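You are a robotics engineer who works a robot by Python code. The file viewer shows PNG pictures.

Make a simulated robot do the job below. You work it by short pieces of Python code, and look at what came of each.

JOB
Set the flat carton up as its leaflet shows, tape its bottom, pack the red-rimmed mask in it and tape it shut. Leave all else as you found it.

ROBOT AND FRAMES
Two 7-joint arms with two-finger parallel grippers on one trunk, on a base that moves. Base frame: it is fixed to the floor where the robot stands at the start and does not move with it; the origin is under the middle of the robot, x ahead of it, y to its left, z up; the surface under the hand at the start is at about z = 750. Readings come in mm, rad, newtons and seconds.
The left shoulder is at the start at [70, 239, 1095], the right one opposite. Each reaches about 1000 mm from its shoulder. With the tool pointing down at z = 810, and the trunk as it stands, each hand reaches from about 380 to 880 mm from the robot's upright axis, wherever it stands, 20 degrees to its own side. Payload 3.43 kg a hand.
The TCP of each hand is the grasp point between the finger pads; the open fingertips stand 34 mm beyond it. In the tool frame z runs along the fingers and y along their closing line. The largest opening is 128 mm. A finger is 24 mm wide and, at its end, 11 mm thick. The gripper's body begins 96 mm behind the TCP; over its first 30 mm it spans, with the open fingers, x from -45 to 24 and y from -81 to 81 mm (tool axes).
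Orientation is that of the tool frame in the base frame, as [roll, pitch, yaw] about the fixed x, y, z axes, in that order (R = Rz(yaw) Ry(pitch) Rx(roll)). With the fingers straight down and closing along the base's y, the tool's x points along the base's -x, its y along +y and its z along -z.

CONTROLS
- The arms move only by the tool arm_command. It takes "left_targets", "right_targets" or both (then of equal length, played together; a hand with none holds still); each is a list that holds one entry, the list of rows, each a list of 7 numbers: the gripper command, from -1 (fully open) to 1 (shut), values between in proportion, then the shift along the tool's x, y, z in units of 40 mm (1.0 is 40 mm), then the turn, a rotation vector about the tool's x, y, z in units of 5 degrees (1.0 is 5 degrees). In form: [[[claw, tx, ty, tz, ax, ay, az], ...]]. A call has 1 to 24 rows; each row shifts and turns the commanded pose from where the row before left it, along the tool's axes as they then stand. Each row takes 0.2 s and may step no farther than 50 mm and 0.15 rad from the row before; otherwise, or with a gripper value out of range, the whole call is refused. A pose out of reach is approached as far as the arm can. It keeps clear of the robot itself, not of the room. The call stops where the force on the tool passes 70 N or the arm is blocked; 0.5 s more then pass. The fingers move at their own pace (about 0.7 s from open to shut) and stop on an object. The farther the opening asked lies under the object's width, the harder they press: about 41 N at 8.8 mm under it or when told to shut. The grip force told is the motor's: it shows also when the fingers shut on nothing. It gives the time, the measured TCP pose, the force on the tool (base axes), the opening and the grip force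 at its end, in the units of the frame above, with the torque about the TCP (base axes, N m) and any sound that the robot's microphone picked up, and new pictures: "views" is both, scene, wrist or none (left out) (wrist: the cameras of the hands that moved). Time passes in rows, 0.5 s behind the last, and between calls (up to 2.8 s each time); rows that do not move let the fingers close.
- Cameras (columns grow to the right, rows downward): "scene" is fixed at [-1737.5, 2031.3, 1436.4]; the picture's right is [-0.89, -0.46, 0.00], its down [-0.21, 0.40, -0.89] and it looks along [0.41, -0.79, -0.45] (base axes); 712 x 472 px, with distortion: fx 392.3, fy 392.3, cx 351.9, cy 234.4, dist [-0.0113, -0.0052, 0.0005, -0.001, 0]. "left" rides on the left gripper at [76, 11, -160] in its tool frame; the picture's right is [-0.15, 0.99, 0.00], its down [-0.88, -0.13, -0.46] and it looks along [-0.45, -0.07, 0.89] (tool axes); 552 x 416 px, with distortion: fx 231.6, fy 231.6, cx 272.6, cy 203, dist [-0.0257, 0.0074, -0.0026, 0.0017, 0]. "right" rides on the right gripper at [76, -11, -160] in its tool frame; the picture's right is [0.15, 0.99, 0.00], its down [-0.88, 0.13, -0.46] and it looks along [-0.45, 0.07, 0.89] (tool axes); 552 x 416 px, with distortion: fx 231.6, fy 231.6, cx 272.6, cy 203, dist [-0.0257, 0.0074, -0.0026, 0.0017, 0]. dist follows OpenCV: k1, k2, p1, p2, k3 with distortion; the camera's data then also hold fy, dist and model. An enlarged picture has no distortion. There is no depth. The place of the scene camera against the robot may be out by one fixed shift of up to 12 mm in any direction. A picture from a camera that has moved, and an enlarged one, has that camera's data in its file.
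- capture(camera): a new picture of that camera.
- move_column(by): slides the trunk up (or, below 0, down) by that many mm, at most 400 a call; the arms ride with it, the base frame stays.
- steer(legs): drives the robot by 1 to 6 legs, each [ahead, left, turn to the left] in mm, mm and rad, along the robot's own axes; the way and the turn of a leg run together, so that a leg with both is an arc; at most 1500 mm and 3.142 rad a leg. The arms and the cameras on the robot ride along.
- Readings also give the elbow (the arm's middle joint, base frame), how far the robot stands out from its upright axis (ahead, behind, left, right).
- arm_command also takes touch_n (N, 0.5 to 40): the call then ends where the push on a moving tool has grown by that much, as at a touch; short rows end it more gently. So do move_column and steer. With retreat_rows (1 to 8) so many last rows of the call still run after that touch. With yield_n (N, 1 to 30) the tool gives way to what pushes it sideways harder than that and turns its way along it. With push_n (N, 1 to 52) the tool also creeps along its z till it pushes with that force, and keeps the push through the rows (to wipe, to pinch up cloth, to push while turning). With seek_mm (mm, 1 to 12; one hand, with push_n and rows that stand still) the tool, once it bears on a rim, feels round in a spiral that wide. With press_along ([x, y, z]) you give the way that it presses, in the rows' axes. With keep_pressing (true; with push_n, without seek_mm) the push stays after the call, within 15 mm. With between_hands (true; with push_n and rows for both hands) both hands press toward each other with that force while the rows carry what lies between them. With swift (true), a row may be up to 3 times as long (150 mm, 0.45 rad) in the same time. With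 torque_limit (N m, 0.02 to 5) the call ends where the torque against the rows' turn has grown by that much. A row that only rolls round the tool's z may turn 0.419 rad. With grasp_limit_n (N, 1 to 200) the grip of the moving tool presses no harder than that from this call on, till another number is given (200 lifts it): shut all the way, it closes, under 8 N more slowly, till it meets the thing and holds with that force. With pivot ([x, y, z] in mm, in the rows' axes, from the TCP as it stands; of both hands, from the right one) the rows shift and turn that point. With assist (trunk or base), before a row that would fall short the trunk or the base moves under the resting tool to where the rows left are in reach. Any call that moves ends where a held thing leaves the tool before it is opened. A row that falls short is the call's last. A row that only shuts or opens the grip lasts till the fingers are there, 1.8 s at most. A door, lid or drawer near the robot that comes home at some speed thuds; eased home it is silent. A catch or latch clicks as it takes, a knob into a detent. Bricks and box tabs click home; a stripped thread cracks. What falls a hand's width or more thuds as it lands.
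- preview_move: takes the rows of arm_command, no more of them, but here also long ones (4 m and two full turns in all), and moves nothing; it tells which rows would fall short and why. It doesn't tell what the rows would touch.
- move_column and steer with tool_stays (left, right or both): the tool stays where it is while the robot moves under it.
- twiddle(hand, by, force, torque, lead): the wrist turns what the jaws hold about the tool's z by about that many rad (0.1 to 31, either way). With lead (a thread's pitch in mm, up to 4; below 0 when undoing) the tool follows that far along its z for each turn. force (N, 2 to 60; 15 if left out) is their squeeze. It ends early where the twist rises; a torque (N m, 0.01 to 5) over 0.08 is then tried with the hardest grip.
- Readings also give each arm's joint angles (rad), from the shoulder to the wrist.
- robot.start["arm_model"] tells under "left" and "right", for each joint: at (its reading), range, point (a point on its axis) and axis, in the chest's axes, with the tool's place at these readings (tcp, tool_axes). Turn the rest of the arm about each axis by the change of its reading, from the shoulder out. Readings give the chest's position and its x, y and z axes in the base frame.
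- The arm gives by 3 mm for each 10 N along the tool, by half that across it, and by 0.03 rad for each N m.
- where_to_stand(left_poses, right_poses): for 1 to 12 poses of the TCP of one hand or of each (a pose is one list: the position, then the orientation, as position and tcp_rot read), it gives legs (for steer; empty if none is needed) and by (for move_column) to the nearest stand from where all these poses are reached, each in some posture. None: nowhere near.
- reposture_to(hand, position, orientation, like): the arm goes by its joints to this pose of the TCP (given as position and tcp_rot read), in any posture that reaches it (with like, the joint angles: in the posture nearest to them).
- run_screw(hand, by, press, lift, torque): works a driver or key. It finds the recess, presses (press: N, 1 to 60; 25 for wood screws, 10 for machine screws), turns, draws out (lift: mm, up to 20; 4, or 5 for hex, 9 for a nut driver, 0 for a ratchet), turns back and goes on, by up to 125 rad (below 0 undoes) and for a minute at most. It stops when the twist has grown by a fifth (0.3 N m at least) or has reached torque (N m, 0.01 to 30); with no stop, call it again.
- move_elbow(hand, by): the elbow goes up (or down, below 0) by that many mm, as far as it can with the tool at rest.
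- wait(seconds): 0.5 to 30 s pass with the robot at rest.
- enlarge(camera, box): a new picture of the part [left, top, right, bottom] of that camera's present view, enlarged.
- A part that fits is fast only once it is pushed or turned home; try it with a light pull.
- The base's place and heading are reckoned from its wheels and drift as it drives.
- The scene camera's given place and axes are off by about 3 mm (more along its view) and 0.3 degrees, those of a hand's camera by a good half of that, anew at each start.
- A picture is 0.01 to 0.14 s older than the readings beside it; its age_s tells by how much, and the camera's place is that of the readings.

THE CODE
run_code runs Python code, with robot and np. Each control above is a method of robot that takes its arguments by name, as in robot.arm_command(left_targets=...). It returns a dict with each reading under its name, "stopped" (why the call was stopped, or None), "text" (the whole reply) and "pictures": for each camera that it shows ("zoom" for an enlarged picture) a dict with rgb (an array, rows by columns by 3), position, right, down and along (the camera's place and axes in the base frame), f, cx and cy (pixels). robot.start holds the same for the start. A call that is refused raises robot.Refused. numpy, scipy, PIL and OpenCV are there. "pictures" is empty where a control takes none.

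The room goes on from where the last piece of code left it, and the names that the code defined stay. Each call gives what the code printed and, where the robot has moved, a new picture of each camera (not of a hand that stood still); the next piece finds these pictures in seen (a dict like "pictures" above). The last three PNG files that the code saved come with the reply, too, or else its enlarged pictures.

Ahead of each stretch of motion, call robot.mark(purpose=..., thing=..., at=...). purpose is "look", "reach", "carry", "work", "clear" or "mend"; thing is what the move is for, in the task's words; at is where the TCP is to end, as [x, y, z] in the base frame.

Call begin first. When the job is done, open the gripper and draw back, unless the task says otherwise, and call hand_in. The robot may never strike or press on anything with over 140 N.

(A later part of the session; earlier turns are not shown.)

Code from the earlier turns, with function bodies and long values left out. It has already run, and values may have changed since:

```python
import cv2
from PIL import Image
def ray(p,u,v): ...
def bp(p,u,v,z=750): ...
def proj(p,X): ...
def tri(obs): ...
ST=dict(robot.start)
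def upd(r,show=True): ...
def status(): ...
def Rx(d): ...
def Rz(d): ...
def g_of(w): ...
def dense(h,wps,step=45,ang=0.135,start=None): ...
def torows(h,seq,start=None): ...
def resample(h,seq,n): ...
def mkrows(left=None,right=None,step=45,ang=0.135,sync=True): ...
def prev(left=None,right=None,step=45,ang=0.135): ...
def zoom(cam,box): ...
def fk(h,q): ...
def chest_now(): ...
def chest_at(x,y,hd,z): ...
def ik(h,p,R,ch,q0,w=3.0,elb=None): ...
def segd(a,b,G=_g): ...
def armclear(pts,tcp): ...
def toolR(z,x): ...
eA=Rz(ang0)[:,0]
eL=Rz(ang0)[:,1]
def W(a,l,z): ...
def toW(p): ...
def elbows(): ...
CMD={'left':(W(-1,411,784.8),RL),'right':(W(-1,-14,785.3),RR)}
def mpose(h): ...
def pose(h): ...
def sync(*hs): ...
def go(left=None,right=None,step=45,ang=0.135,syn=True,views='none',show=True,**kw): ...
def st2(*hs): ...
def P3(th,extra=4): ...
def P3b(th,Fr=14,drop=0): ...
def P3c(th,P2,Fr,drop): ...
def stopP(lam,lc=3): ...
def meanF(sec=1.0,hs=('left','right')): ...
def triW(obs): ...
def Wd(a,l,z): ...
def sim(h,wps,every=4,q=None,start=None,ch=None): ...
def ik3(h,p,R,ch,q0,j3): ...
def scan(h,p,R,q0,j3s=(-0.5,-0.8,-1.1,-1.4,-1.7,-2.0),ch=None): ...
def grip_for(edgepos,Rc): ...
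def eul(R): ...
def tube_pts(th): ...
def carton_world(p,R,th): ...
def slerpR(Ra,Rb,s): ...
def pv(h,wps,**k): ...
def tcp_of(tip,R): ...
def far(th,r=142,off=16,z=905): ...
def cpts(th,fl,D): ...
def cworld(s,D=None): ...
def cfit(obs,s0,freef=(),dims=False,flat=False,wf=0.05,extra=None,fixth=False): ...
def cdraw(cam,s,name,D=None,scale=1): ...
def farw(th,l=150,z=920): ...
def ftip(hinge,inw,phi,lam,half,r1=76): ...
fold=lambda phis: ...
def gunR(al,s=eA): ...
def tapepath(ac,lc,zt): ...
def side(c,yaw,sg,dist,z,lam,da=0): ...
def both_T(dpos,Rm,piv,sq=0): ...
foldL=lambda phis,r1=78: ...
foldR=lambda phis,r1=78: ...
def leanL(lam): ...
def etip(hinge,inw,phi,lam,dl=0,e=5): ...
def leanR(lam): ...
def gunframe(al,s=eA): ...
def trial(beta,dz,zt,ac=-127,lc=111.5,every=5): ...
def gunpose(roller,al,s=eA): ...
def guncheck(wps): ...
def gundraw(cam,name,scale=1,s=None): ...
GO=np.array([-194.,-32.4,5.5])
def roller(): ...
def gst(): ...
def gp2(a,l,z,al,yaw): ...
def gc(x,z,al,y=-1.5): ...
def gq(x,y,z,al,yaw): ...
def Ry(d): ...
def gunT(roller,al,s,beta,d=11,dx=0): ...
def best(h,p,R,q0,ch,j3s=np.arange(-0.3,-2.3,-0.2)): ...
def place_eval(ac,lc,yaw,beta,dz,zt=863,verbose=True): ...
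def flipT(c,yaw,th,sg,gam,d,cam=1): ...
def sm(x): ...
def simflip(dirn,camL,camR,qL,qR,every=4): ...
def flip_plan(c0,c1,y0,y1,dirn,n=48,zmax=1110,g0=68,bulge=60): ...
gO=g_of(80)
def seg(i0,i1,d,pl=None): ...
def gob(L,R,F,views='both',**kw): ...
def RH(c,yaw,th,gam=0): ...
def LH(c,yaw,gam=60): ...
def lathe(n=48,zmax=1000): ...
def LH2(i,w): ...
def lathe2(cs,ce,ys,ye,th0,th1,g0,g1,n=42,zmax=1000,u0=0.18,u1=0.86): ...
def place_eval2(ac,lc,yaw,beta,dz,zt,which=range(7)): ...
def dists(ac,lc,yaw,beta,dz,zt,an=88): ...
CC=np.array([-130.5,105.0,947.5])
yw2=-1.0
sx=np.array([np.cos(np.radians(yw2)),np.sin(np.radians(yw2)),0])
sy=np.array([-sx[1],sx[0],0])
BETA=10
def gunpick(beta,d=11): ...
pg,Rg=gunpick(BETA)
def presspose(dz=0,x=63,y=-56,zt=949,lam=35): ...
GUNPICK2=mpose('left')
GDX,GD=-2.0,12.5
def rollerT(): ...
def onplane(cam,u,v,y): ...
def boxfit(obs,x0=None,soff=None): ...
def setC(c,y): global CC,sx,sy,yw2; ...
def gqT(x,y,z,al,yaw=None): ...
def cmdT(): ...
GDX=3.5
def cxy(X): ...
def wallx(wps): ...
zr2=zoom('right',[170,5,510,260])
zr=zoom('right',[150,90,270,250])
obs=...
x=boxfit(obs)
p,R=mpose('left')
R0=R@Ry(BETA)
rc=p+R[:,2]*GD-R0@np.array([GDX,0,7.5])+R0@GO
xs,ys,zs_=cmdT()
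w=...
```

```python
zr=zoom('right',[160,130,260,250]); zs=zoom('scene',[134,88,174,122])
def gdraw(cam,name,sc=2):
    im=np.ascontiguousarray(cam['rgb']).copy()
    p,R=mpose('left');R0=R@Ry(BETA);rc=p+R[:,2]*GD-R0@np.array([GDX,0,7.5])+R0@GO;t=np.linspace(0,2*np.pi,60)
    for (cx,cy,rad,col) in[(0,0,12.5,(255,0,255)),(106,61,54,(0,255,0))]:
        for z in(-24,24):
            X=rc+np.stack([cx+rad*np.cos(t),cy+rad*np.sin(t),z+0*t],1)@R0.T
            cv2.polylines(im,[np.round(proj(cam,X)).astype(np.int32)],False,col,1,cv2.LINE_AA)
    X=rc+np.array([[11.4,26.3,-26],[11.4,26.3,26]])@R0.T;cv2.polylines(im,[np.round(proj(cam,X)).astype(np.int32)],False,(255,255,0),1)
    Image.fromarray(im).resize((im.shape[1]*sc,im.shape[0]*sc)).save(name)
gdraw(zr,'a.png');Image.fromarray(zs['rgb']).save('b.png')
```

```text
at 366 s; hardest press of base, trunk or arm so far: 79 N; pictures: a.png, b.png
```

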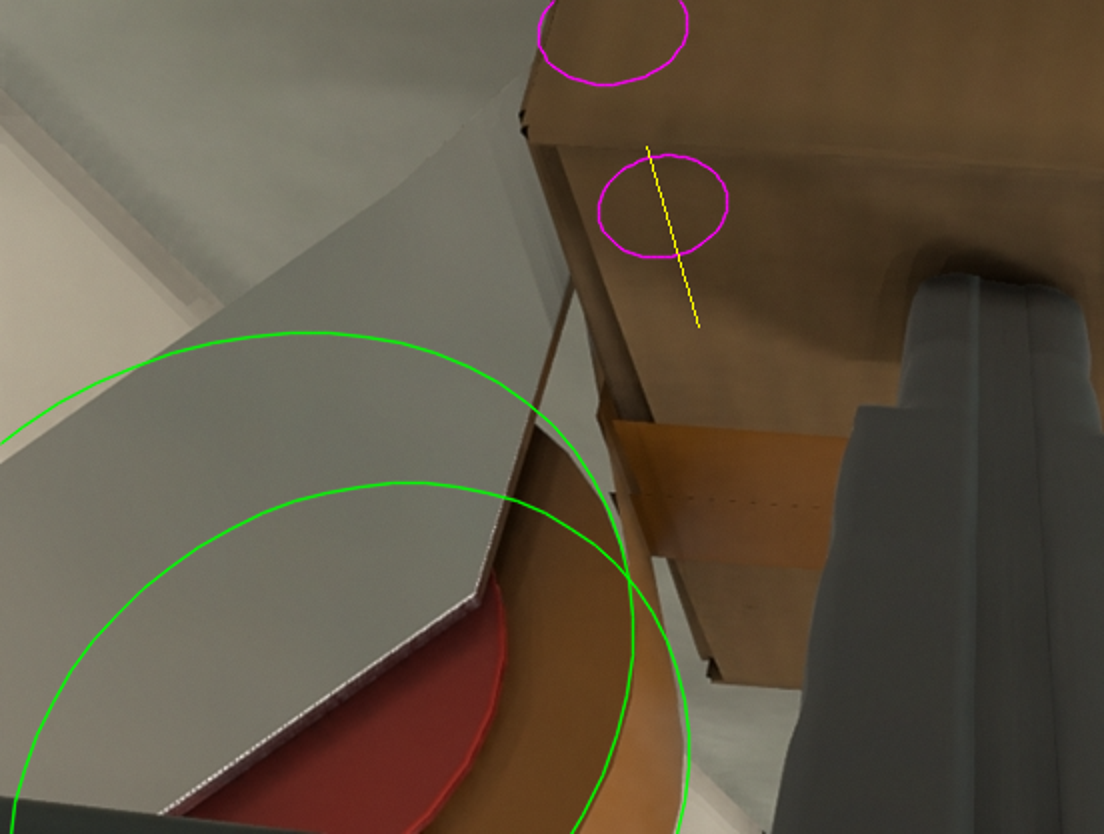

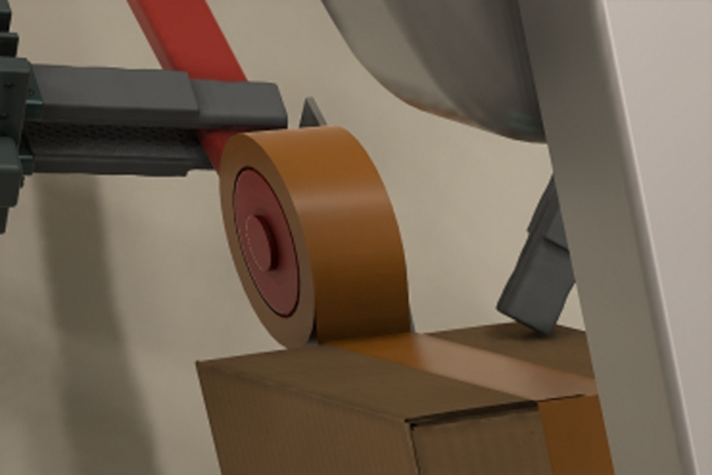

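```python
p,R=mpose('left');R0=R@Ry(BETA);rc=p+R[:,2]*GD-R0@np.array([GDX,0,7.5])+R0@GO
for n,uv,z in[('corner',(527,133),947),('wall top',(578,285),944),('tapeR',(612,421),949.5),('tapeL',(655,555),949.5),('flapL',(715,680),949),('flapend',(654,421),949)]:
    X=bp(zr,(uv[0]+0.5)/2-0.5,(uv[1]+0.5)/2-0.5,z);g=R0.T@(X-rc);print(n,cxy(X),'gun',g.round(1),'to roll centre',np.hypot(g[0]-106,g[1]-61).round(1))
r=meanF(0.6,('left',));print(ST['left_mean force'])
```

```text
corner [118.1 -83.4 947. ] gun [40.4 59.5 80.5] to roll centre 65.6
wall top [119.7 -48.4 944. ] gun [39.9 55.7 45.5] to roll centre 66.3
tapeR [119.  -20.9 949.5] gun [43.8 59.7 18. ] to roll centre 62.2
tapeL [119.8  26.1 949.5] gun [ 45.2  58.3 -28.9] to roll centre 60.8
flapL [116.9  87.5 949. ] gun [ 43.8  59.2 -90.4] to roll centre 62.2
flapend [112.6 -21.2 949. ] gun [39.1 63.9 18.2] to roll centre 67.0
left meanF [10.55, 0.63, 2.5] T [0.079, -0.611, 0.0]
[9.94, -2.95, 1.72]
at 367 s; hardest press of base, trunk or arm so far: 79 N; pictures: scene
```

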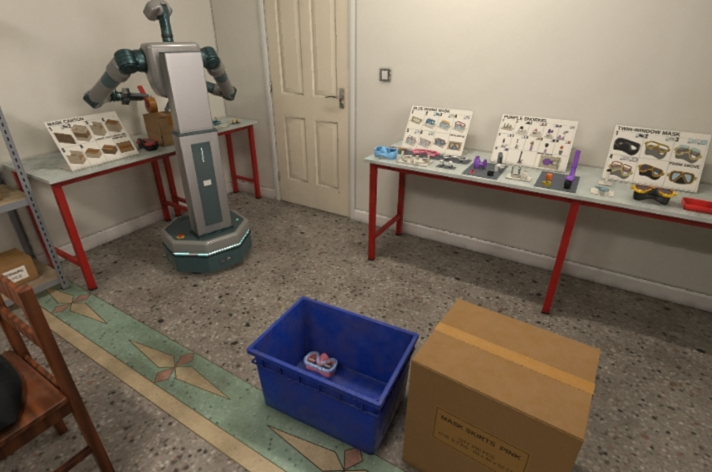

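```python
w=[gqT(127.5,-1,879,46,4.6),gqT(127.5,-1,883,46,4.6),gqT(127,-1,884.5,47,4.6)]+[gqT(127,-1,884.5,al,4.6) for al in(49,51,52.5)]
r=go(left=w);print(rollerT());st2('right')
```

```text
t 368.7
l W [  59.1  126.2 1065.4] err [4.1 1.4 2.8] aerr 1.7 Fw [12.2  0.4 -0.5] Tw [0.07, -1.28, 0.34] w 22.1 gf 41.4
   q [0.927, 0.485, -0.932, 1.229, 2.318, -1.035, 2.354] elbW [-244.2  515.5 1099.6] leaf (87, 87, 303)
hardest press of base, trunk or arm so far: 79 N
stops so far: 1
(array([136. ,  -1.6, 884.9]), 54.0)
t 368.7
r W [-100.1   25.8  983.7] err [-0.6 -0.  -0.1] aerr 0.4 Fw [-7.  -1.5 12.5] Tw [0.06, 0.2, 0.1] w 0.1 gf 31.6
   q [0.773, 0.593, -0.84, 1.93, 1.34, -1.417, -0.552] elbW [-311.8 -357.2 1070.3] leaf (698, 552, 398)
at 369 s; hardest press of base, trunk or arm so far: 79 N; pictures: scene, left
```

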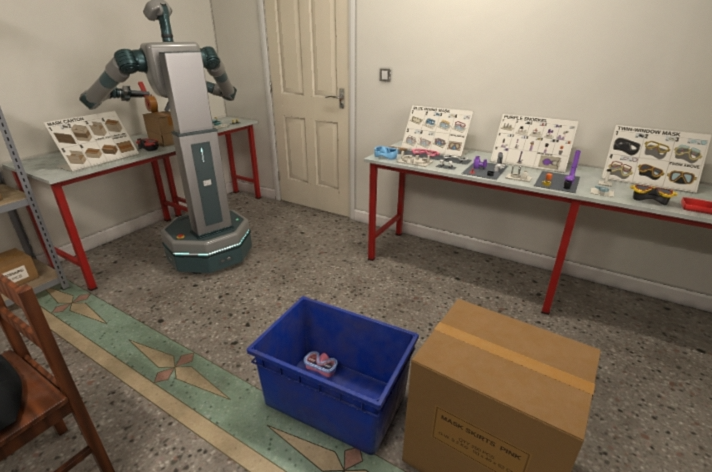

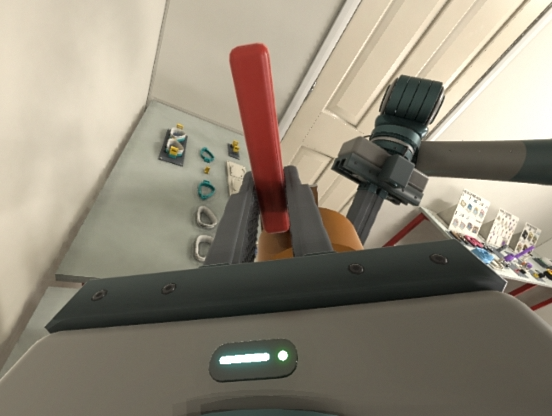

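```python
w=[gqT(134,-1,885,50,4.6),gqT(140,-1,892,47,4.6),gqT(141,-1,915,44,4.6),gqT(140,-1,936,42.5,4.6),gqT(133,-1,938,42.5,4.6),gqT(129,-1,938,42.5,4.6),gqT(126.5,-1,938,42.5,4.6)]
print(wallx(w))
robot.mark(purpose="mend",thing="tape (set the roller on again for the cut)",at=[float(x) for x in w[-1][0]])
r=go(left=w);print(rollerT());st2('right')
zr2=zoom('right',[170,5,510,260])
```

```text
[(1078, 1084), (1094, 1102), (1105, 1116), (1108, 1121), (1102, 1114), (1098, 1110), (1095, 1108)]
t 370.5
l W [  85.4  126.2 1097.5] err [ 1.6 -0.9  0.7] aerr 1.1 Fw [ 3.9  0.7 -3.8] Tw [0.1, -0.91, 0.14] w 22.1 gf 41.5
   q [1.012, 0.438, -0.935, 1.096, 2.367, -1.134, 2.517] elbW [-219.4  498.6 1122.9] leaf (115, 115, 342)
heard: rip
hardest press of base, trunk or arm so far: 79 N
stops so far: 1
(array([131.1,  -2.8, 936.4]), 43.6)
t 370.5
r W [-100.    25.7  983.7] err [-0.6 -0.1 -0.1] aerr 0.4 Fw [-6.  -0.8 12.6] Tw [0.13, 0.21, 0.07] w 0.1 gf 31.7
   q [0.773, 0.593, -0.84, 1.93, 1.34, -1.417, -0.552] elbW [-313.4 -357.7 1068.6] leaf (699, 552, 398)
at 371 s; hardest press of base, trunk or arm so far: 79 N; pictures: scene, left, 446_zoom.png
```

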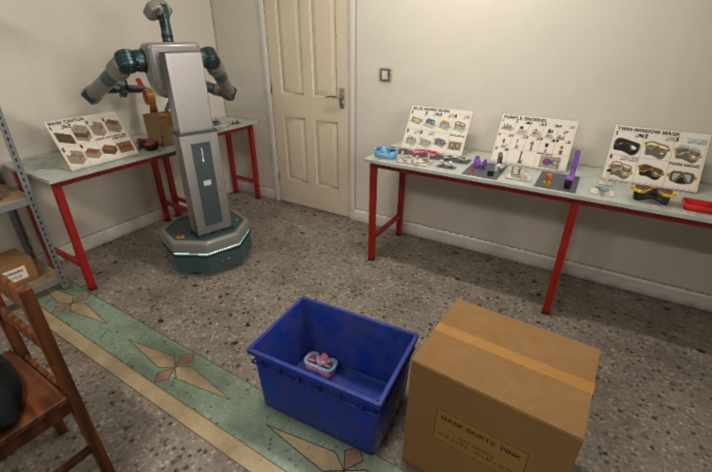

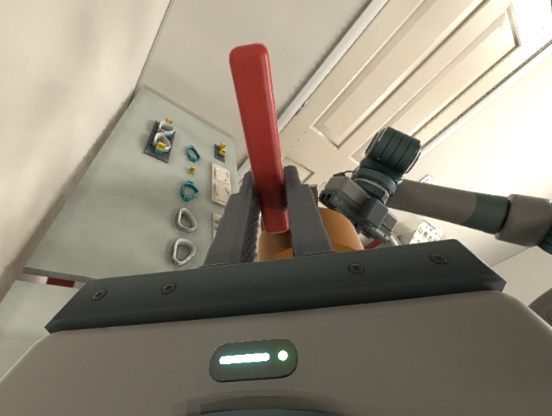

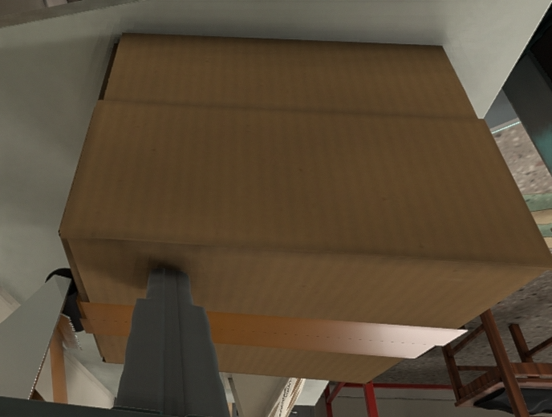

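```python
obs=[(zr2,(117,-86,0),(122,33)),(zr2,(-117,-86,0),(442,45)),(zr2,(120.5,-87,86),(99,99)),(zr2,(-120.5,-87,86),(484,119)),(zr2,(120.5,-87,197),(59,235)),(zr2,(-117,85,200),(369,382)),(zr2,(117,85,200),(105,360))]
x=boxfit(obs);setC((x[0]+3,x[1]-1),x[5]+0.2);print(CC,yw2,cmdT(),rollerT())
xs=cmdT()[0];yg=yw2+0.6
w=[gqT(xs,-2,z,42.5,4.6+(yg-4.6)*min(1,(i+1)/2)) for i,z in enumerate((931,923,915,907,900,894.5))]
cut=[gqT(xs+0.25*(al-43),-2,894.5,al,yg) for al in(46,49,51.5,54)]
robot.mark(purpose="work",thing="tape (cut it with the blade on the far wall)",at=[float(x) for x in cut[-1][0]])
r=go(left=w+cut);print(rollerT());st2('right')
```

```text
[-171.    95.4  750.2   -0.6    0.4    5.5] [2.1, 0.8, 1.7, 1.5, 1.4, 1.2, 4.0]
[-168.    94.4  947.5] 5.718285547875847 [128.4  -0.3 938. ] (array([132.9,  -2.3, 936.4]), 43.6)
t 373.2
l W [  52.2  125.6 1075.4] err [ 0.1 -0.1  0.3] aerr 0.7 Fw [ 3.2 -0.5 -4.5] Tw [0.11, -0.72, -0.07] w 22.1 gf 41.3
   q [0.923, 0.515, -0.937, 1.3, 2.307, -0.984, 2.389] elbW [-247.5  528.1 1098.9] leaf (89, 89, 295)
heard: rip, snap
hardest press of base, trunk or arm so far: 79 N
stops so far: 1
(array([133.5,  -2. , 893.7]), 54.7)
t 373.2
r W [-100.1   25.5  983.7] err [-0.6 -0.3 -0.1] aerr 0.4 Fw [-6.8 -1.6 12. ] Tw [0.09, 0.17, 0.06] w 0.1 gf 31.6
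   q [0.773, 0.593, -0.84, 1.929, 1.34, -1.417, -0.553] elbW [-313.4 -357.7 1068.6] leaf (699, 552, 398)
at 373 s; hardest press of base, trunk or arm so far: 79 N; pictures: scene, left
```

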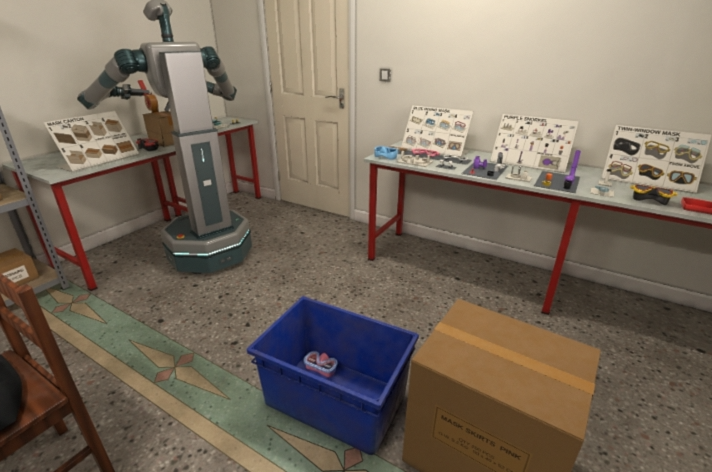

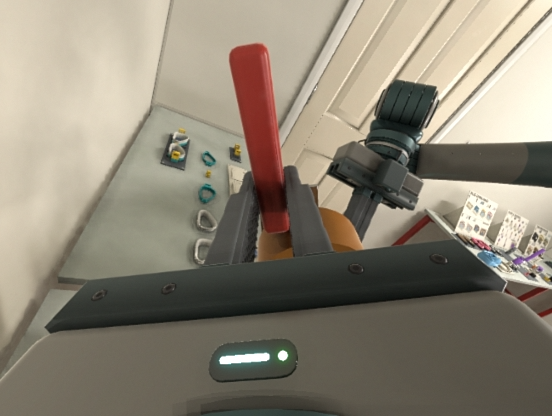

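```python
w0=gqT(150,-2,903,54);w1=gqT(156,-2,1000,60)
pr,Rr=CMD['right'];Rl_=Rz(18)@Rr
robot.mark(purpose="clear",thing="tape gun and finger off the carton",at=[float(x) for x in w1[0]])
r=go(left=[w0+(None,2),w1+(None,4)],right=[(pr+Wd(0,-4,12),Rr,None,2),(pr+Wd(110,-45,5),Rl_,g_of(80),4)],views='both');print(rollerT())
```

```text
t 375.5
l W [  58.3  126.3 1189.1] err [ 0.5  1.  -0. ] aerr 0.4 Fw [-0.2  0.7 -4.3] Tw [0.09, -0.2, 0.01] w 22.1 gf 41.2
   q [1.079, 0.56, -0.939, 1.417, 2.279, -0.955, 2.536] elbW [-225.4  544.4 1157.1] leaf (149, 149, 354)
r W [ 11.8 -18.4 983.9] err [ 1.3  0.8 -4.9] aerr 0.1 Fw [-0.1  0.3  0.4] Tw [-0.02, 0.02, 0.03] w 80.0 gf 0.1
   q [0.984, 0.473, -0.862, 1.351, 1.541, -1.59, -1.196] elbW [-244.7 -310.2 1118.2] leaf (681, 638, 485)
hardest press of base, trunk or arm so far: 79 N
stops so far: 1
(array([ 155.4,   -1.1, 1000.4]), 59.6)
at 376 s; hardest press of base, trunk or arm so far: 79 N; pictures: scene, right, left
```

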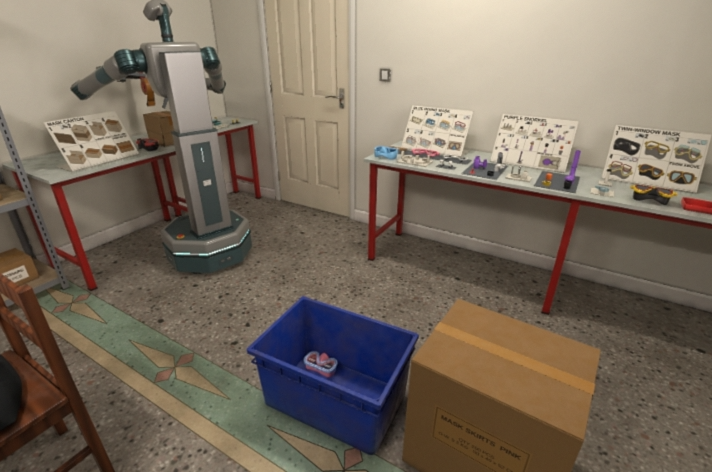

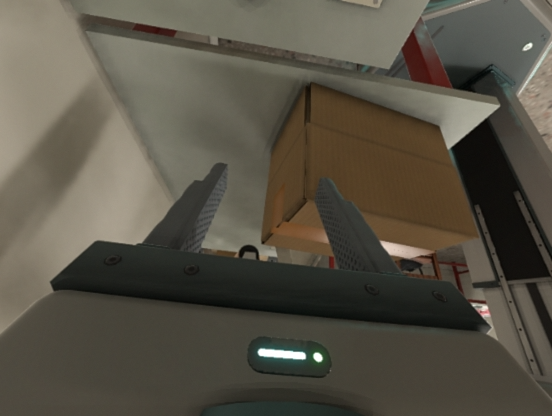

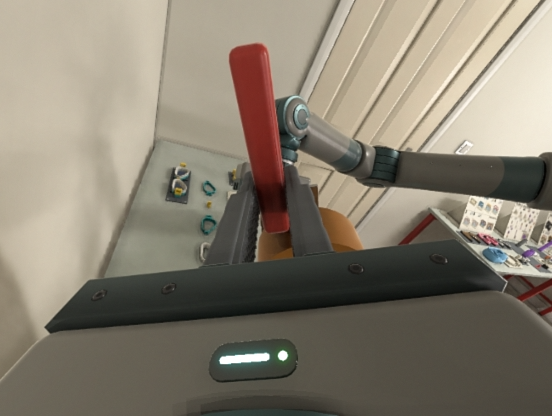

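```python
zr=zoom('right',[235,150,345,255]); zr2=zoom('right',[240,70,500,265]); zs=zoom('scene',[124,85,194,160])
im=zr['rgb'].astype(float);im=np.clip((im-im.min())*2.0,0,255).astype(np.uint8);Image.fromarray(im).resize((1104,834),Image.BICUBIC).save('a.png');Image.fromarray(zr2['rgb']).save('b.png');Image.fromarray(zs['rgb']).save('c.png')
```

```text
at 376 s; hardest press of base, trunk or arm so far: 79 N; pictures: a.png, b.png, c.png
```

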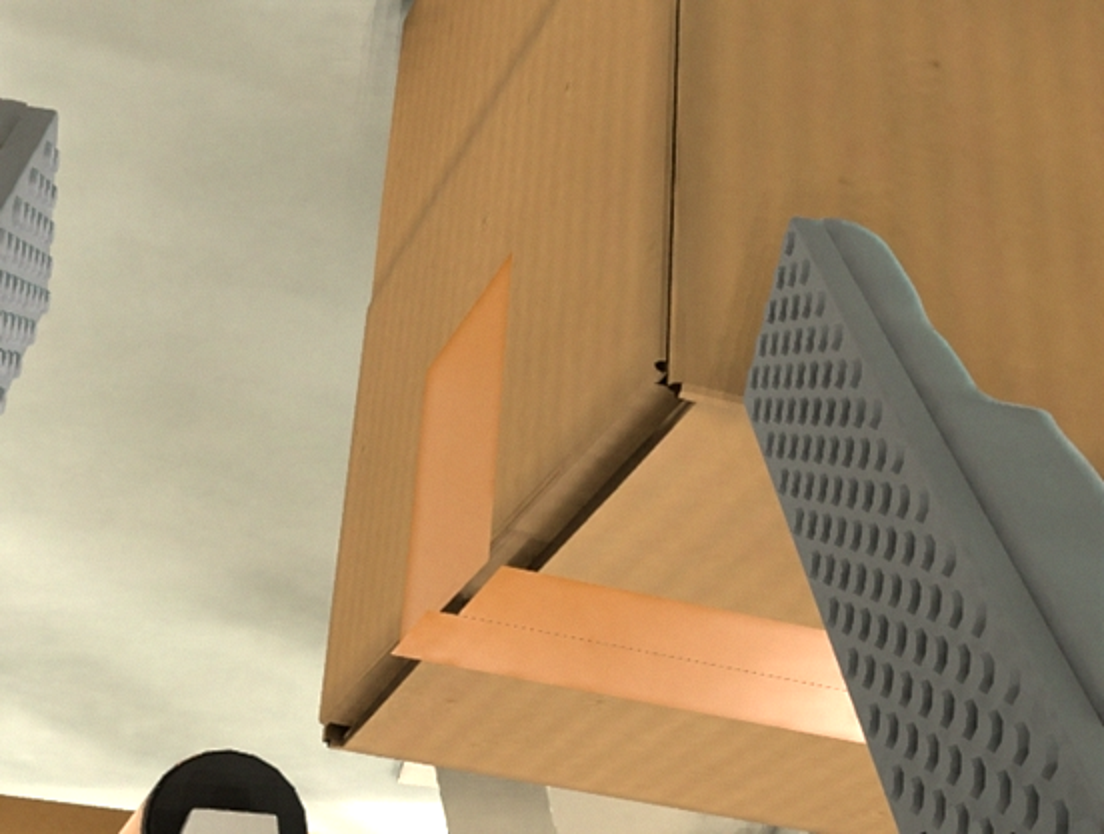

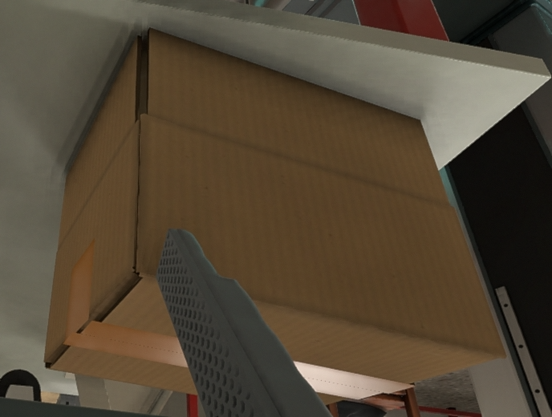

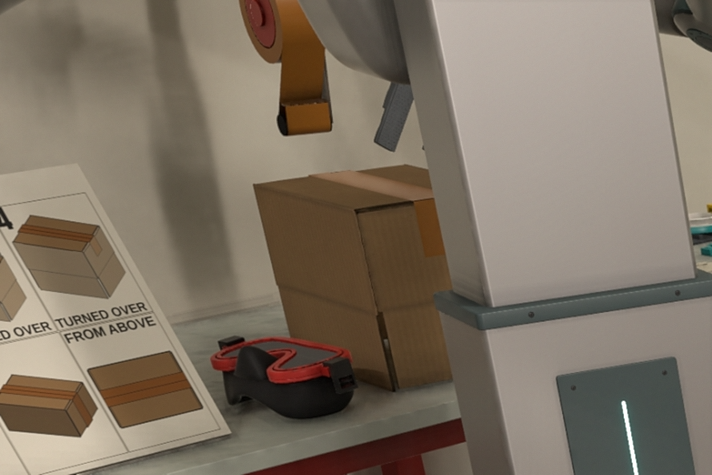

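```python
obs=[(zr2,(117,-86,0),(149,28)),(zr2,(-117,-86,0),(421,121)),(zr2,(120.5,-87,86),(141,114)),(zr2,(-120.5,-87,86),(456,207)),(zr2,(120.5,-87,197),(137,274)),(zr2,(-120.5,-87,197),(507,354)),(zr2,(120,86,197),(46,367))]
x=boxfit(obs);XC=x.copy()
def onx(cam,u,v,xx):
    o,d=ray(cam,u,v);o=toW(o);d=np.array([d@eA,d@eL,d[2]]);t=(xx-(o-CC)@sx)/(d@sx);X=o+t*d;return np.array([(X-CC)@sx,(X-CC)@sy,X[2]]).round(1)
for uv in[(255,128),(214,186)]: print('tab',onplane(zr,*uv,-23 if uv[0]>240 else 25))
Ru=gqT(0,0,1000,80,0)[1]
pdn=GUNPICK2[0]+[0,4,0]
home=[(W(-90,210,1265),slerpR(Rg,Ru,0.92)),(W(-170,395,1240),slerpR(Rg,Ru,0.58)),(W(-105,570,1100),slerpR(Rg,Ru,0.22)),(pdn+[0,0,130],Rg),(pdn+[0,0,20],Rg,None,4)]
q=sim('left',home,every=4);print(max(wallx(dense('left',home))))
for a in [(-170,93,4,20,50,865),(-170,93,4,15,50,865),(-170,93,4,20,90,865)]: place_eval2(*a)
```

```text
[-170.9   91.9  754.2    0.1    0.2    7. ] [1.9, 1.1, 1.1, 1.3, 1.1, 2.3, 3.3]
tab [122.2 -23.  893.9]
tab [121.7  25.  892.7]
0 [  28.2  142.3 1204.3] [1.06, 0.61, -0.9, 1.49, 2.29, -1.0, 2.46] 0.0 0.0 elbW [-235.6  562.  1158.4] wr [  34.2  375.4 1240.6] (147, 147, 347)
4 [ -90.  210. 1265.] [1.01, 0.82, -0.75, 1.82, 2.34, -1.13, 2.21] 0.0 0.0 elbW [-288.4  636.1 1175.9] wr [ -51.5  437.7 1313.5] (160, 160, 325)
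8 [-130.   302.5 1252.5] [1.01, 0.87, -0.65, 1.71, 2.42, -1.58, 1.75] 0.0 0.0 elbW [-301.8  653.2 1186.2] wr [ -36.9  503.5 1333.8] (169, 169, 274)
12 [-170.  395. 1240.] [1.02, 0.94, -0.58, 1.68, 2.39, -1.95, 1.34] 0.0 0.0 elbW [-318.9  673.6 1202.8] wr [ -49.5  552.7 1367.6] (186, 186, 231)
16 [-137.5  482.5 1170. ] [1.27, 1.06, -1.04, 1.54, 2.15, -2.01, 0.48] 0.0 0.0 elbW [-333.9  700.  1266.8] wr [ -25.2  588.4 1348.5] (250, 250, 190)
20 [-105.  570. 1100.] [1.22, 1.13, -1.06, 1.51, 1.79, -1.92, -0.22] 0.0 0.0 elbW [-360.2  715.6 1263.4] wr [ -36.9  632.4 1317.2] (249, 249, 188)
24 [-99.2 670.8 956.7] [0.95, 1.28, -1.11, 1.48, 1.58, -1.4, -0.9] 0.0 0.0 elbW [-429.1  743.6 1244.2] wr [ -97.   710.3 1189.4] (245, 208, 207)
28 [-97.7 696.  838.4] [0.78, 1.21, -1.15, 1.31, 1.57, -1.11, -1.15] 0.0 0.0 elbW [-425.2  731.9 1202.2] wr [-113.5  733.7 1070.9] (206, 133, 209)
29 [-97.7 696.  810.9] [0.75, 1.17, -1.16, 1.25, 1.57, -1.07, -1.18] 0.0 0.0 elbW [-419.1  725.  1188. ] wr [-113.5  733.7 1043.4] (192, 115, 209)
(1068, 999)
-170 93 4 20 50 865 159(j3 -0.3 j4 2.35) 183(j3 -0.3 j4 2.47) 164(j3 -1.8 j4 2.04) 196(j3 -1.5 j4 0.80) 179(j3 -1.5 j4 0.33) none 148(j3 -1.5 j4 0.75)
-170 93 4 15 50 865 147(j3 -0.3 j4 2.31) 172(j3 -0.3 j4 2.43) 134(j3 -1.5 j4 2.02) 186(j3 -1.5 j4 0.87) 163(j3 -1.5 j4 0.50) none 136(j3 -1.5 j4 0.78)
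-170 93 4 20 90 865 159(j3 -0.3 j4 2.25) 188(j3 -0.3 j4 2.38) 166(j3 -1.8 j4 1.97) 208(j3 -1.5 j4 0.64) none none 160(j3 -1.5 j4 0.53)
at 376 s; hardest press of base, trunk or arm so far: 79 N; pictures: none, as the robot has not moved
```

```python
c0=np.array([-168.5,93,885.]);y0=6.3
CMD['left']=(mpose('left')[0],CMD['left'][1]);sync('right')
pR=flipT(c0,y0,0,-1,0,-14)
n=len(dense('left',home))
pr,Rr=CMD['right']
wr=[(W(-90,-52,955),flipT(c0,y0,0,-1,30,-14)[1],gO,7),(pR[0]+Wd(0,-6,8),flipT(c0,y0,0,-1,4,-14)[1],gO,7),(pR[0],pR[1],gO,3)]
robot.mark(purpose="carry",thing="tape gun (back to its place)",at=[float(x) for x in pdn])
r=go(left=home,right=wr,syn=False,views='both')
```

```text
t 384.7
l W [-98.3 694.3 812.2] err [-0.6 -1.6  1.3] aerr 0.3 Fw [-0.2 -0.1 -4.1] Tw [0.25, 0.21, -0.02] w 22.1 gf 41.2
   q [0.857, 1.196, -1.326, 1.281, 1.625, -1.018, -1.159] elbW [-415.1  730.5 1205.5] leaf (207, 126, 204)
r W [-155.5  -40.1  883.7] err [-1.8  1.1 -1.3] aerr 0.2 Fw [-0.3 -0.2  0.1] Tw [0.01, -0.01, -0.04] w 80.0 gf 0.1
   q [0.274, 0.527, -0.456, 1.347, 2.183, -1.438, -1.731] elbW [-455.6 -337.4  965.5] leaf (700, 677, 444)
hardest press of base, trunk or arm so far: 79 N
stops so far: 1
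hardest press of base, trunk or arm so far: 79 N
stops so far: 1
at 385 s; hardest press of base, trunk or arm so far: 79 N; pictures: scene, right, left
```

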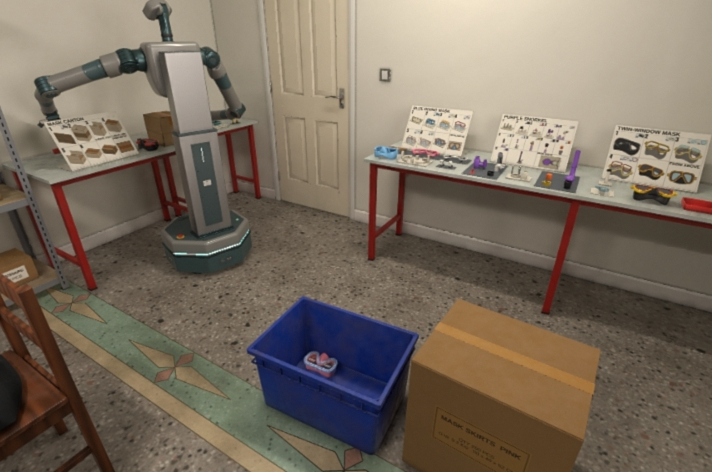

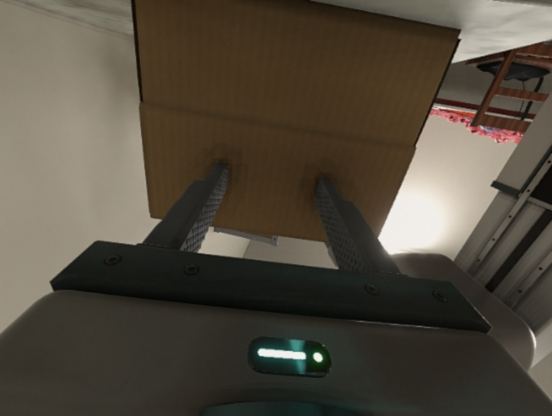

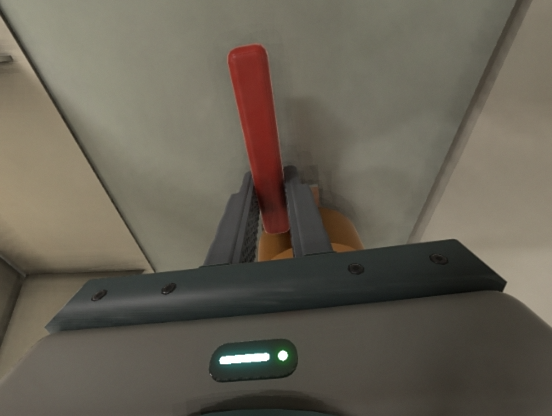

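```python
CMD['left']=(mpose('left')[0],CMD['left'][1])
p=mpose('left')[0]
r=go(left=[(np.array([p[0],p[1]+1,788.0]),Rg,None,5)],touch_n=3.5)
p0,R0=mpose('left');GUNDOWN2=(p0.copy(),R0.copy());print(p0)
if p0[2]<795:
    robot.mark(purpose="clear",thing="tape gun",at=[float(x) for x in p0-R0[:,2]*110])
    r=go(left=[(None,None,g_of(50),1)],show=False)
    sync('left','right');p0,R0=mpose('left')
    pL=flipT(c0-[0,0,4],y0,0,1,62,-12)
    wl=[(p0-R0[:,2]*110,R0,g_of(50)),(W(-105,480,1020),slerpR(R0,pL[1],0.45)),(pL[0]+Wd(5,45,75),pL[1]),(pL[0],pL[1],None,3)]
    robot.mark(purpose="reach",thing="carton (long walls, to turn it over)",at=[float(x) for x in pL[0]])
    r=go(left=wl,views='both')
    zl=zoom('left',[130,70,480,290])
```

```text
t 386.8
l W [-99.2 695.  790.4] err [0. 0. 0.] aerr 0.0 Fw [-0.5  0.2 -2.1] Tw [0.26, 0.15, -0.02] w 22.1 gf 41.3
   q [0.826, 1.166, -1.323, 1.232, 1.63, -0.983, -1.187] elbW [-411.4  723.  1194.6] leaf (194, 112, 203)
hardest press of base, trunk or arm so far: 79 N
stops so far: 1
stopped in row 5 (left hand): the force on the tool changed by as much as was asked; the commanded pose now lies on the row's line, as far along as the tool got
[1030.2  647.5  790.4]
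hardest press of base, trunk or arm so far: 79 N
stops so far: 1
t 392.3
l W [-181.   215.9  915. ] err [ 1.3 -1.9 -2.4] aerr 0.1 Fw [-0.1 -0.4  0.4] Tw [-0.01, 0.02, 0.02] w 50.0 gf 0.0
   q [0.902, 0.85, -1.335, 2.171, 1.148, -1.098, -0.197] elbW [-321.4  645.  1137.5] leaf (124, 113, 123)
hardest press of base, trunk or arm so far: 79 N
stops so far: 1
at 392 s; hardest press of base, trunk or arm so far: 79 N; pictures: scene, left, 461_zoom.png
```

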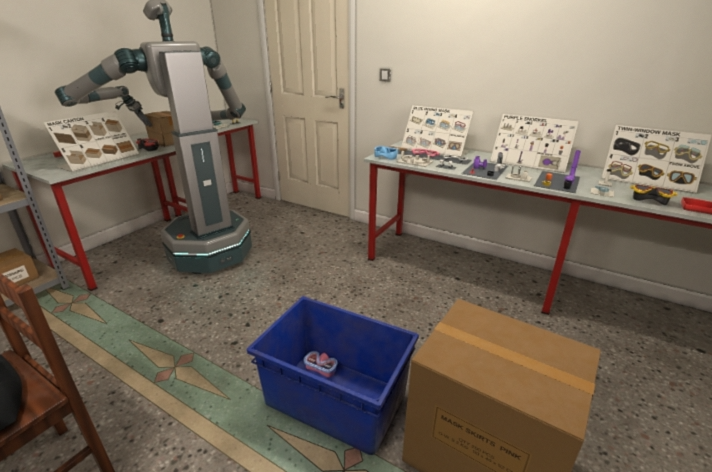

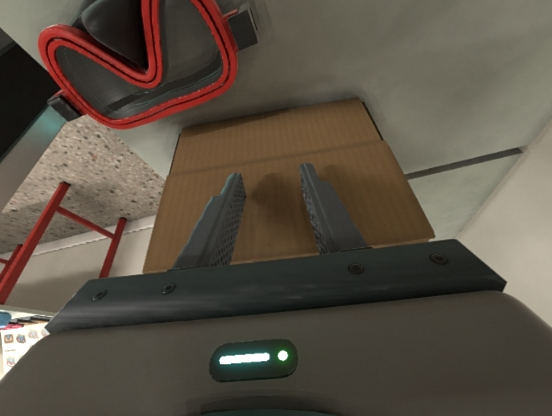

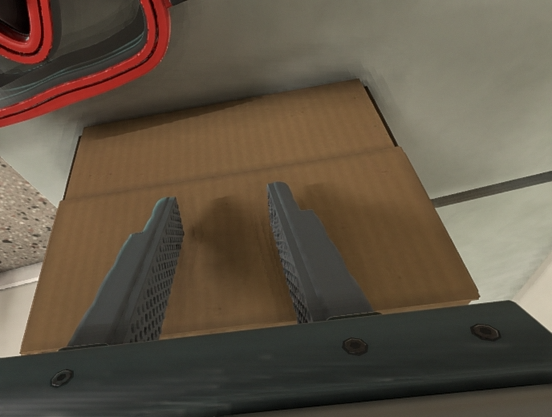

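```python
A={}
for k,(u,v),z in [('wdLN',(60,202),836),('wdLF',(401,148),836),('tdLN',(84,127),750),('tdLF',(358,79),750),('wuLF',(480,299),949),('wuLN',(20,353),949)]:
    A[k]=toW(bp(zl,u,v,z));print(k,A[k])
for a,b in(('wdLN','wdLF'),('tdLN','tdLF'),('wuLN','wuLF')): d=A[b]-A[a];yy=np.arctan2(d[1],d[0]);print(np.degrees(yy),(A[a]+A[b])[:2]/2-87*np.array([-np.sin(yy),np.cos(yy)]))
c1=np.array([-168,93,814+12.]);y1=4.5
Ls,Rs=lathe2(c0,c1,y0,y1,0,180,62,73,n=46,u0=0.13,u1=0.80)
for dz in(0,55):
    ch=(chest_now()[0]+[0,0,dz],chest_now()[1]);q=ik('left',*CMD['left'],ch,ST['left_joint angles'],w=1)[0]
    sim('left',Ls+[flipT(c1-[0,0,16],y1,0,1,73,0)],every=23,q=q,ch=ch)
    q=ik('right',*CMD['right'],ch,ST['right_joint angles'],w=1)[0]
    sim('right',Rs+[RH(c1-[0,0,12],y1,180)],every=23,q=q,ch=ch)
```

```text
wdLN [-298.2  164.6  836. ]
wdLF [-57.2 195.4 836. ]
tdLN [-293.9  165.2  750. ]
tdLF [-62.  194.8 750. ]
wuLF [-57.7 195.5 949. ]
wuLN [-296.3  168.7  949. ]
7.288854807279532 [-166.7   93.7]
7.287174142176707 [-166.9   93.7]
6.422021524674407 [-167.3   95.7]
0 [-181.   205.9  920. ] [0.91, 0.82, -1.33, 2.16, 1.15, -1.11, -0.18] 0.0 0.0 elbW [-311.1  632.8 1137.5] wr [-193.1  316.  1128.5] (121, 114, 133)
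23 [-178.8  206.1 1032.4] [1.1, 0.84, -1.24, 2.27, 1.36, -1.25, -0.1] 0.0 0.0 elbW [-284.1  637.3 1192.3] wr [-189.   316.4 1240.8] (176, 176, 186)
46 [-176.5  201.1  851. ] [0.91, 0.7, -1.44, 2.03, 1.04, -1.23, -0.17] 0.0 0.0 elbW [-287.2  589.3 1111.9] wr [-181.9  269.9 1076.7] (95, 74, 151)
0 [-155.2  -27.3  887.7] [0.28, 0.51, -0.47, 1.35, 2.17, -1.42, -1.72] 0.0 0.0 elbW [-451.6 -331.   963.2] wr [-129.3 -261.8  887.7] (697, 663, 432)
23 [-157.   -27.5 1000. ] [0.48, 0.81, -0.83, 1.67, 2.51, -1.06, 0.2] 0.0 0.0 elbW [-423.9 -430.1 1053.8] wr [-135.2 -262.5  999.9] (709, 668, 433)
46 [-158.5  -27.6  814. ] [0.53, 0.63, -1.16, 1.12, 2.72, -1.23, 0.95] 0.0 0.0 elbW [-391.8 -366.6 1014.8] wr [-140.2 -262.9  814.1] (704, 662, 434)
0 [-181.   205.9  920. ] [0.83, 0.8, -1.37, 2.07, 1.08, -1.03, -0.24] 0.0 0.0 elbW [-322.2  626.  1168.5] wr [-193.1  316.  1128.5] (153, 122, 133)
23 [-178.8  206.1 1032.4] [1.0, 0.84, -1.29, 2.22, 1.26, -1.19, -0.15] 0.0 0.0 elbW [-297.   636.2 1220.1] wr [-189.   316.4 1240.8] (203, 203, 186)
46 [-176.5  201.1  851. ] [0.83, 0.67, -1.46, 1.92, 0.97, -1.15, -0.22] 0.0 0.0 elbW [-299.4  580.2 1142.1] wr [-181.9  269.9 1076.7] (126, 86, 151)
0 [-155.2  -27.3  887.7] [0.3, 0.45, -0.49, 1.16, 2.15, -1.48, -1.86] 0.0 0.0 elbW [-441.  -308.1 1010.4] wr [-129.3 -261.8  887.7] (701, 661, 432)
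23 [-157.   -27.5 1000. ] [0.43, 0.74, -0.83, 1.54, 2.49, -1.13, 0.11] 0.0 0.0 elbW [-427.8 -409.  1085.2] wr [-135.2 -262.5  999.9] (734, 668, 433)
46 [-158.5  -27.6  814. ] [0.52, 0.51, -1.15, 0.83, 2.69, -1.37, 0.85] 0.0 0.0 elbW [-380.4 -318.7 1045.4] wr [-140.2 -262.9  814.1] (702, 661, 434)
at 392 s; hardest press of base, trunk or arm so far: 79 N; pictures: none, as the robot has not moved
```

```python
robot.mark(purpose="reach",thing="carton (elbow clear of the leaflet)",at=[float(x) for x in mpose('left')[0]])
r=upd(robot.move_elbow(hand='left',by=75),False);sync('left','right');st2('left')
c0=np.array([-167.5,93.5,885.]);y0=7.0
aL=flipT(c0-[0,0,4],y0,0,1,62,0)+(g_of(50),);aR=RH(c0,y0,0)
robot.mark(purpose="reach",thing="carton (squeeze its long walls)",at=[float(x) for x in aR[0]])
r=go(left=[aL+(2,)],right=[aR+(2,)])
Ls,Rs=lathe2(c0,c1,y0,y1,0,180,62,73,n=44,u0=0.14,u1=0.80)
print(len(dense('right',Rs)),len(dense('left',Ls)))
robot.mark(purpose="carry",thing="carton (turn it over, taped bottom down)",at=[float(x) for x in Rs[-1][0]-[0,0,12]])
r=gob([aL]*3+Ls[:3],[aR]*3+Rs[:3],17)
zs=zoom('scene',[124,95,194,165])
```

```text
t 393.7
l W [-180.9  216.2  914.9] err [0. 0. 0.] aerr 0.0 Fw [-0.5 -0.3 -0.7] Tw [-0.01, -0.0, 0.01] w 50.0 gf 0.1
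   q [1.203, 0.86, -1.716, 2.175, 1.159, -0.881, -0.079] elbW [-280.2  645.7 1205.7] leaf (192, 126, 122)
t 394.5
l W [-181.4  207.1  917.3] err [-0.1  0.9 -0.1] aerr 0.2 Fw [ 0.4  0.9 -0.3] Tw [0.04, -0.03, 0.05] w 50.0 gf 0.0
   q [1.203, 0.841, -1.707, 2.18, 1.143, -0.897, -0.04] elbW [-275.3  636.7 1202.1] leaf (191, 130, 131)
r W [-152.8  -26.4  884.5] err [-0.1  0.2 -0.5] aerr 0.4 Fw [-0.2 -2.  -0.4] Tw [0.05, 0.02, -0.07] w 80.0 gf 0.0
   q [0.286, 0.508, -0.468, 1.354, 2.168, -1.429, -1.714] elbW [-447.5 -329.5  964.5] leaf (696, 664, 432)
hardest press of base, trunk or arm so far: 79 N
stops so far: 1
44 44
t 396.4
l W [-181.7  207.7  937.6] err [-0.4  1.5 -2.4] aerr 1.4 Fw [-2.7 16.8  0.2] Tw [0.44, -0.01, 0.01] w 49.9 gf 0.1
   q [1.239, 0.836, -1.689, 2.21, 1.175, -0.949, -0.014] elbW [-273.7  634.1 1214.9] leaf (202, 151, 144)
r W [-153.2  -27.6  907.9] err [-0.5 -1.   0.3] aerr 0.5 Fw [  1.8 -17.1  -0.7] Tw [-0.02, -0.01, 0.04] w 80.0 gf 0.0
   q [0.281, 0.529, -0.452, 1.429, 2.169, -1.405, -1.651] elbW [-453.8 -340.   963.3] leaf (700, 666, 433)
hardest press of base, trunk or arm so far: 79 N
stops so far: 1
at 396 s; hardest press of base, trunk or arm so far: 79 N; pictures: scene, right, left, 466_zoom.png
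```

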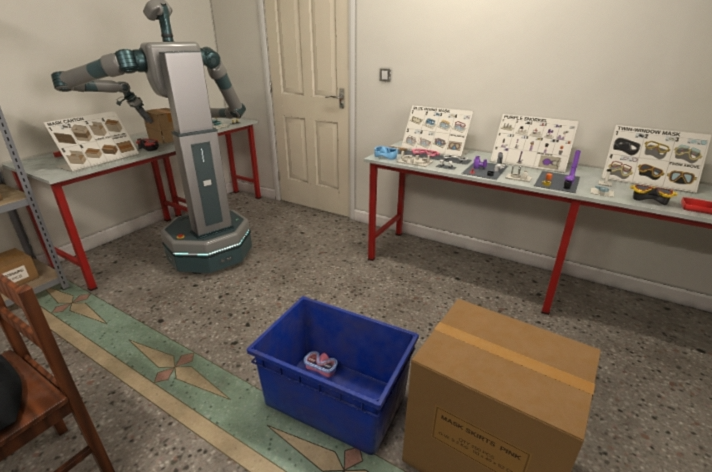

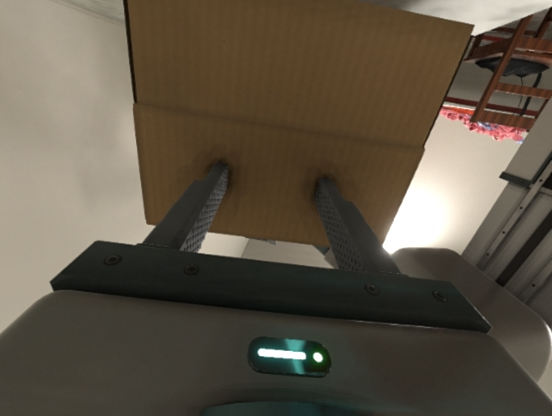

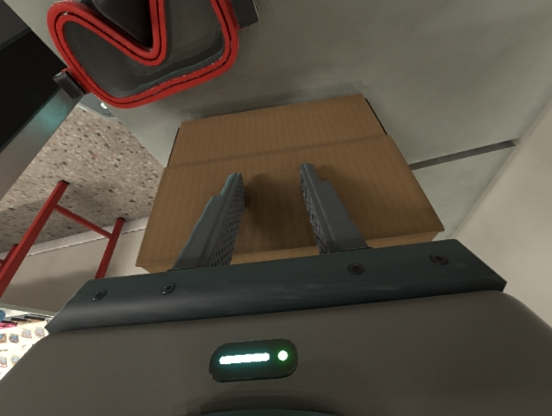

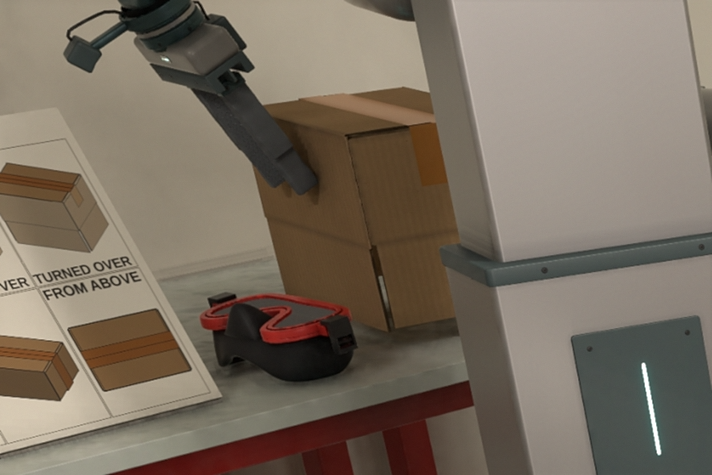

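```python
r=gob(Ls[3:24],Rs[3:24],18,views='none')
if not r['stopped'] and abs(np.array(ST['right_contact_force'])@eL)>12: r=gob(Ls[24:],Rs[24:],18)
zs=zoom('scene',[124,95,194,165])
```

```text
t 401.2
l W [-179.7  208.  1032.7] err [-1.   1.8  0.3] aerr 1.3 Fw [-2.6 17.6  0.1] Tw [0.47, 0.05, -0.01] w 49.9 gf 0.1
   q [1.393, 0.859, -1.595, 2.286, 1.382, -1.059, -0.017] elbW [-266.4  645.3 1263.8] leaf (253, 235, 186)
r W [-155.2  -28.3 1000.7] err [ 0.9 -1.1  0.7] aerr 0.5 Fw [  2.4 -18.2  -0.3] Tw [0.03, 0.0, 0.05] w 80.0 gf 0.1
   q [0.445, 0.796, -0.763, 1.689, 2.464, -1.089, 0.358] elbW [-431.3 -425.7 1043.2] leaf (709, 669, 434)
hardest press of base, trunk or arm so far: 79 N
stops so far: 1
t 405.7
l W [-176.2  203.2  861.3] err [ 0.3  2.1 -1.7] aerr 1.4 Fw [-1.3 17.4 -0.2] Tw [0.51, 0.01, -0.02] w 49.9 gf 0.0
   q [1.164, 0.689, -1.737, 2.063, 1.087, -1.087, -0.017] elbW [-243.2  588.  1173.2] leaf (165, 110, 158)
r W [-158.   -29.2  826. ] err [ 0.5 -1.5  0. ] aerr 0.3 Fw [  2.  -16.5  -1.8] Tw [-0.02, -0.02, 0.09] w 80.0 gf 0.0
   q [0.457, 0.642, -1.004, 1.199, 2.59, -1.232, 1.056] elbW [-413.3 -369.3 1003.7] leaf (706, 662, 435)
hardest press of base, trunk or arm so far: 79 N
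stops so far: 1
at 406 s; hardest press of base, trunk or arm so far: 79 N; pictures: scene, right, left, 470_zoom.png
```

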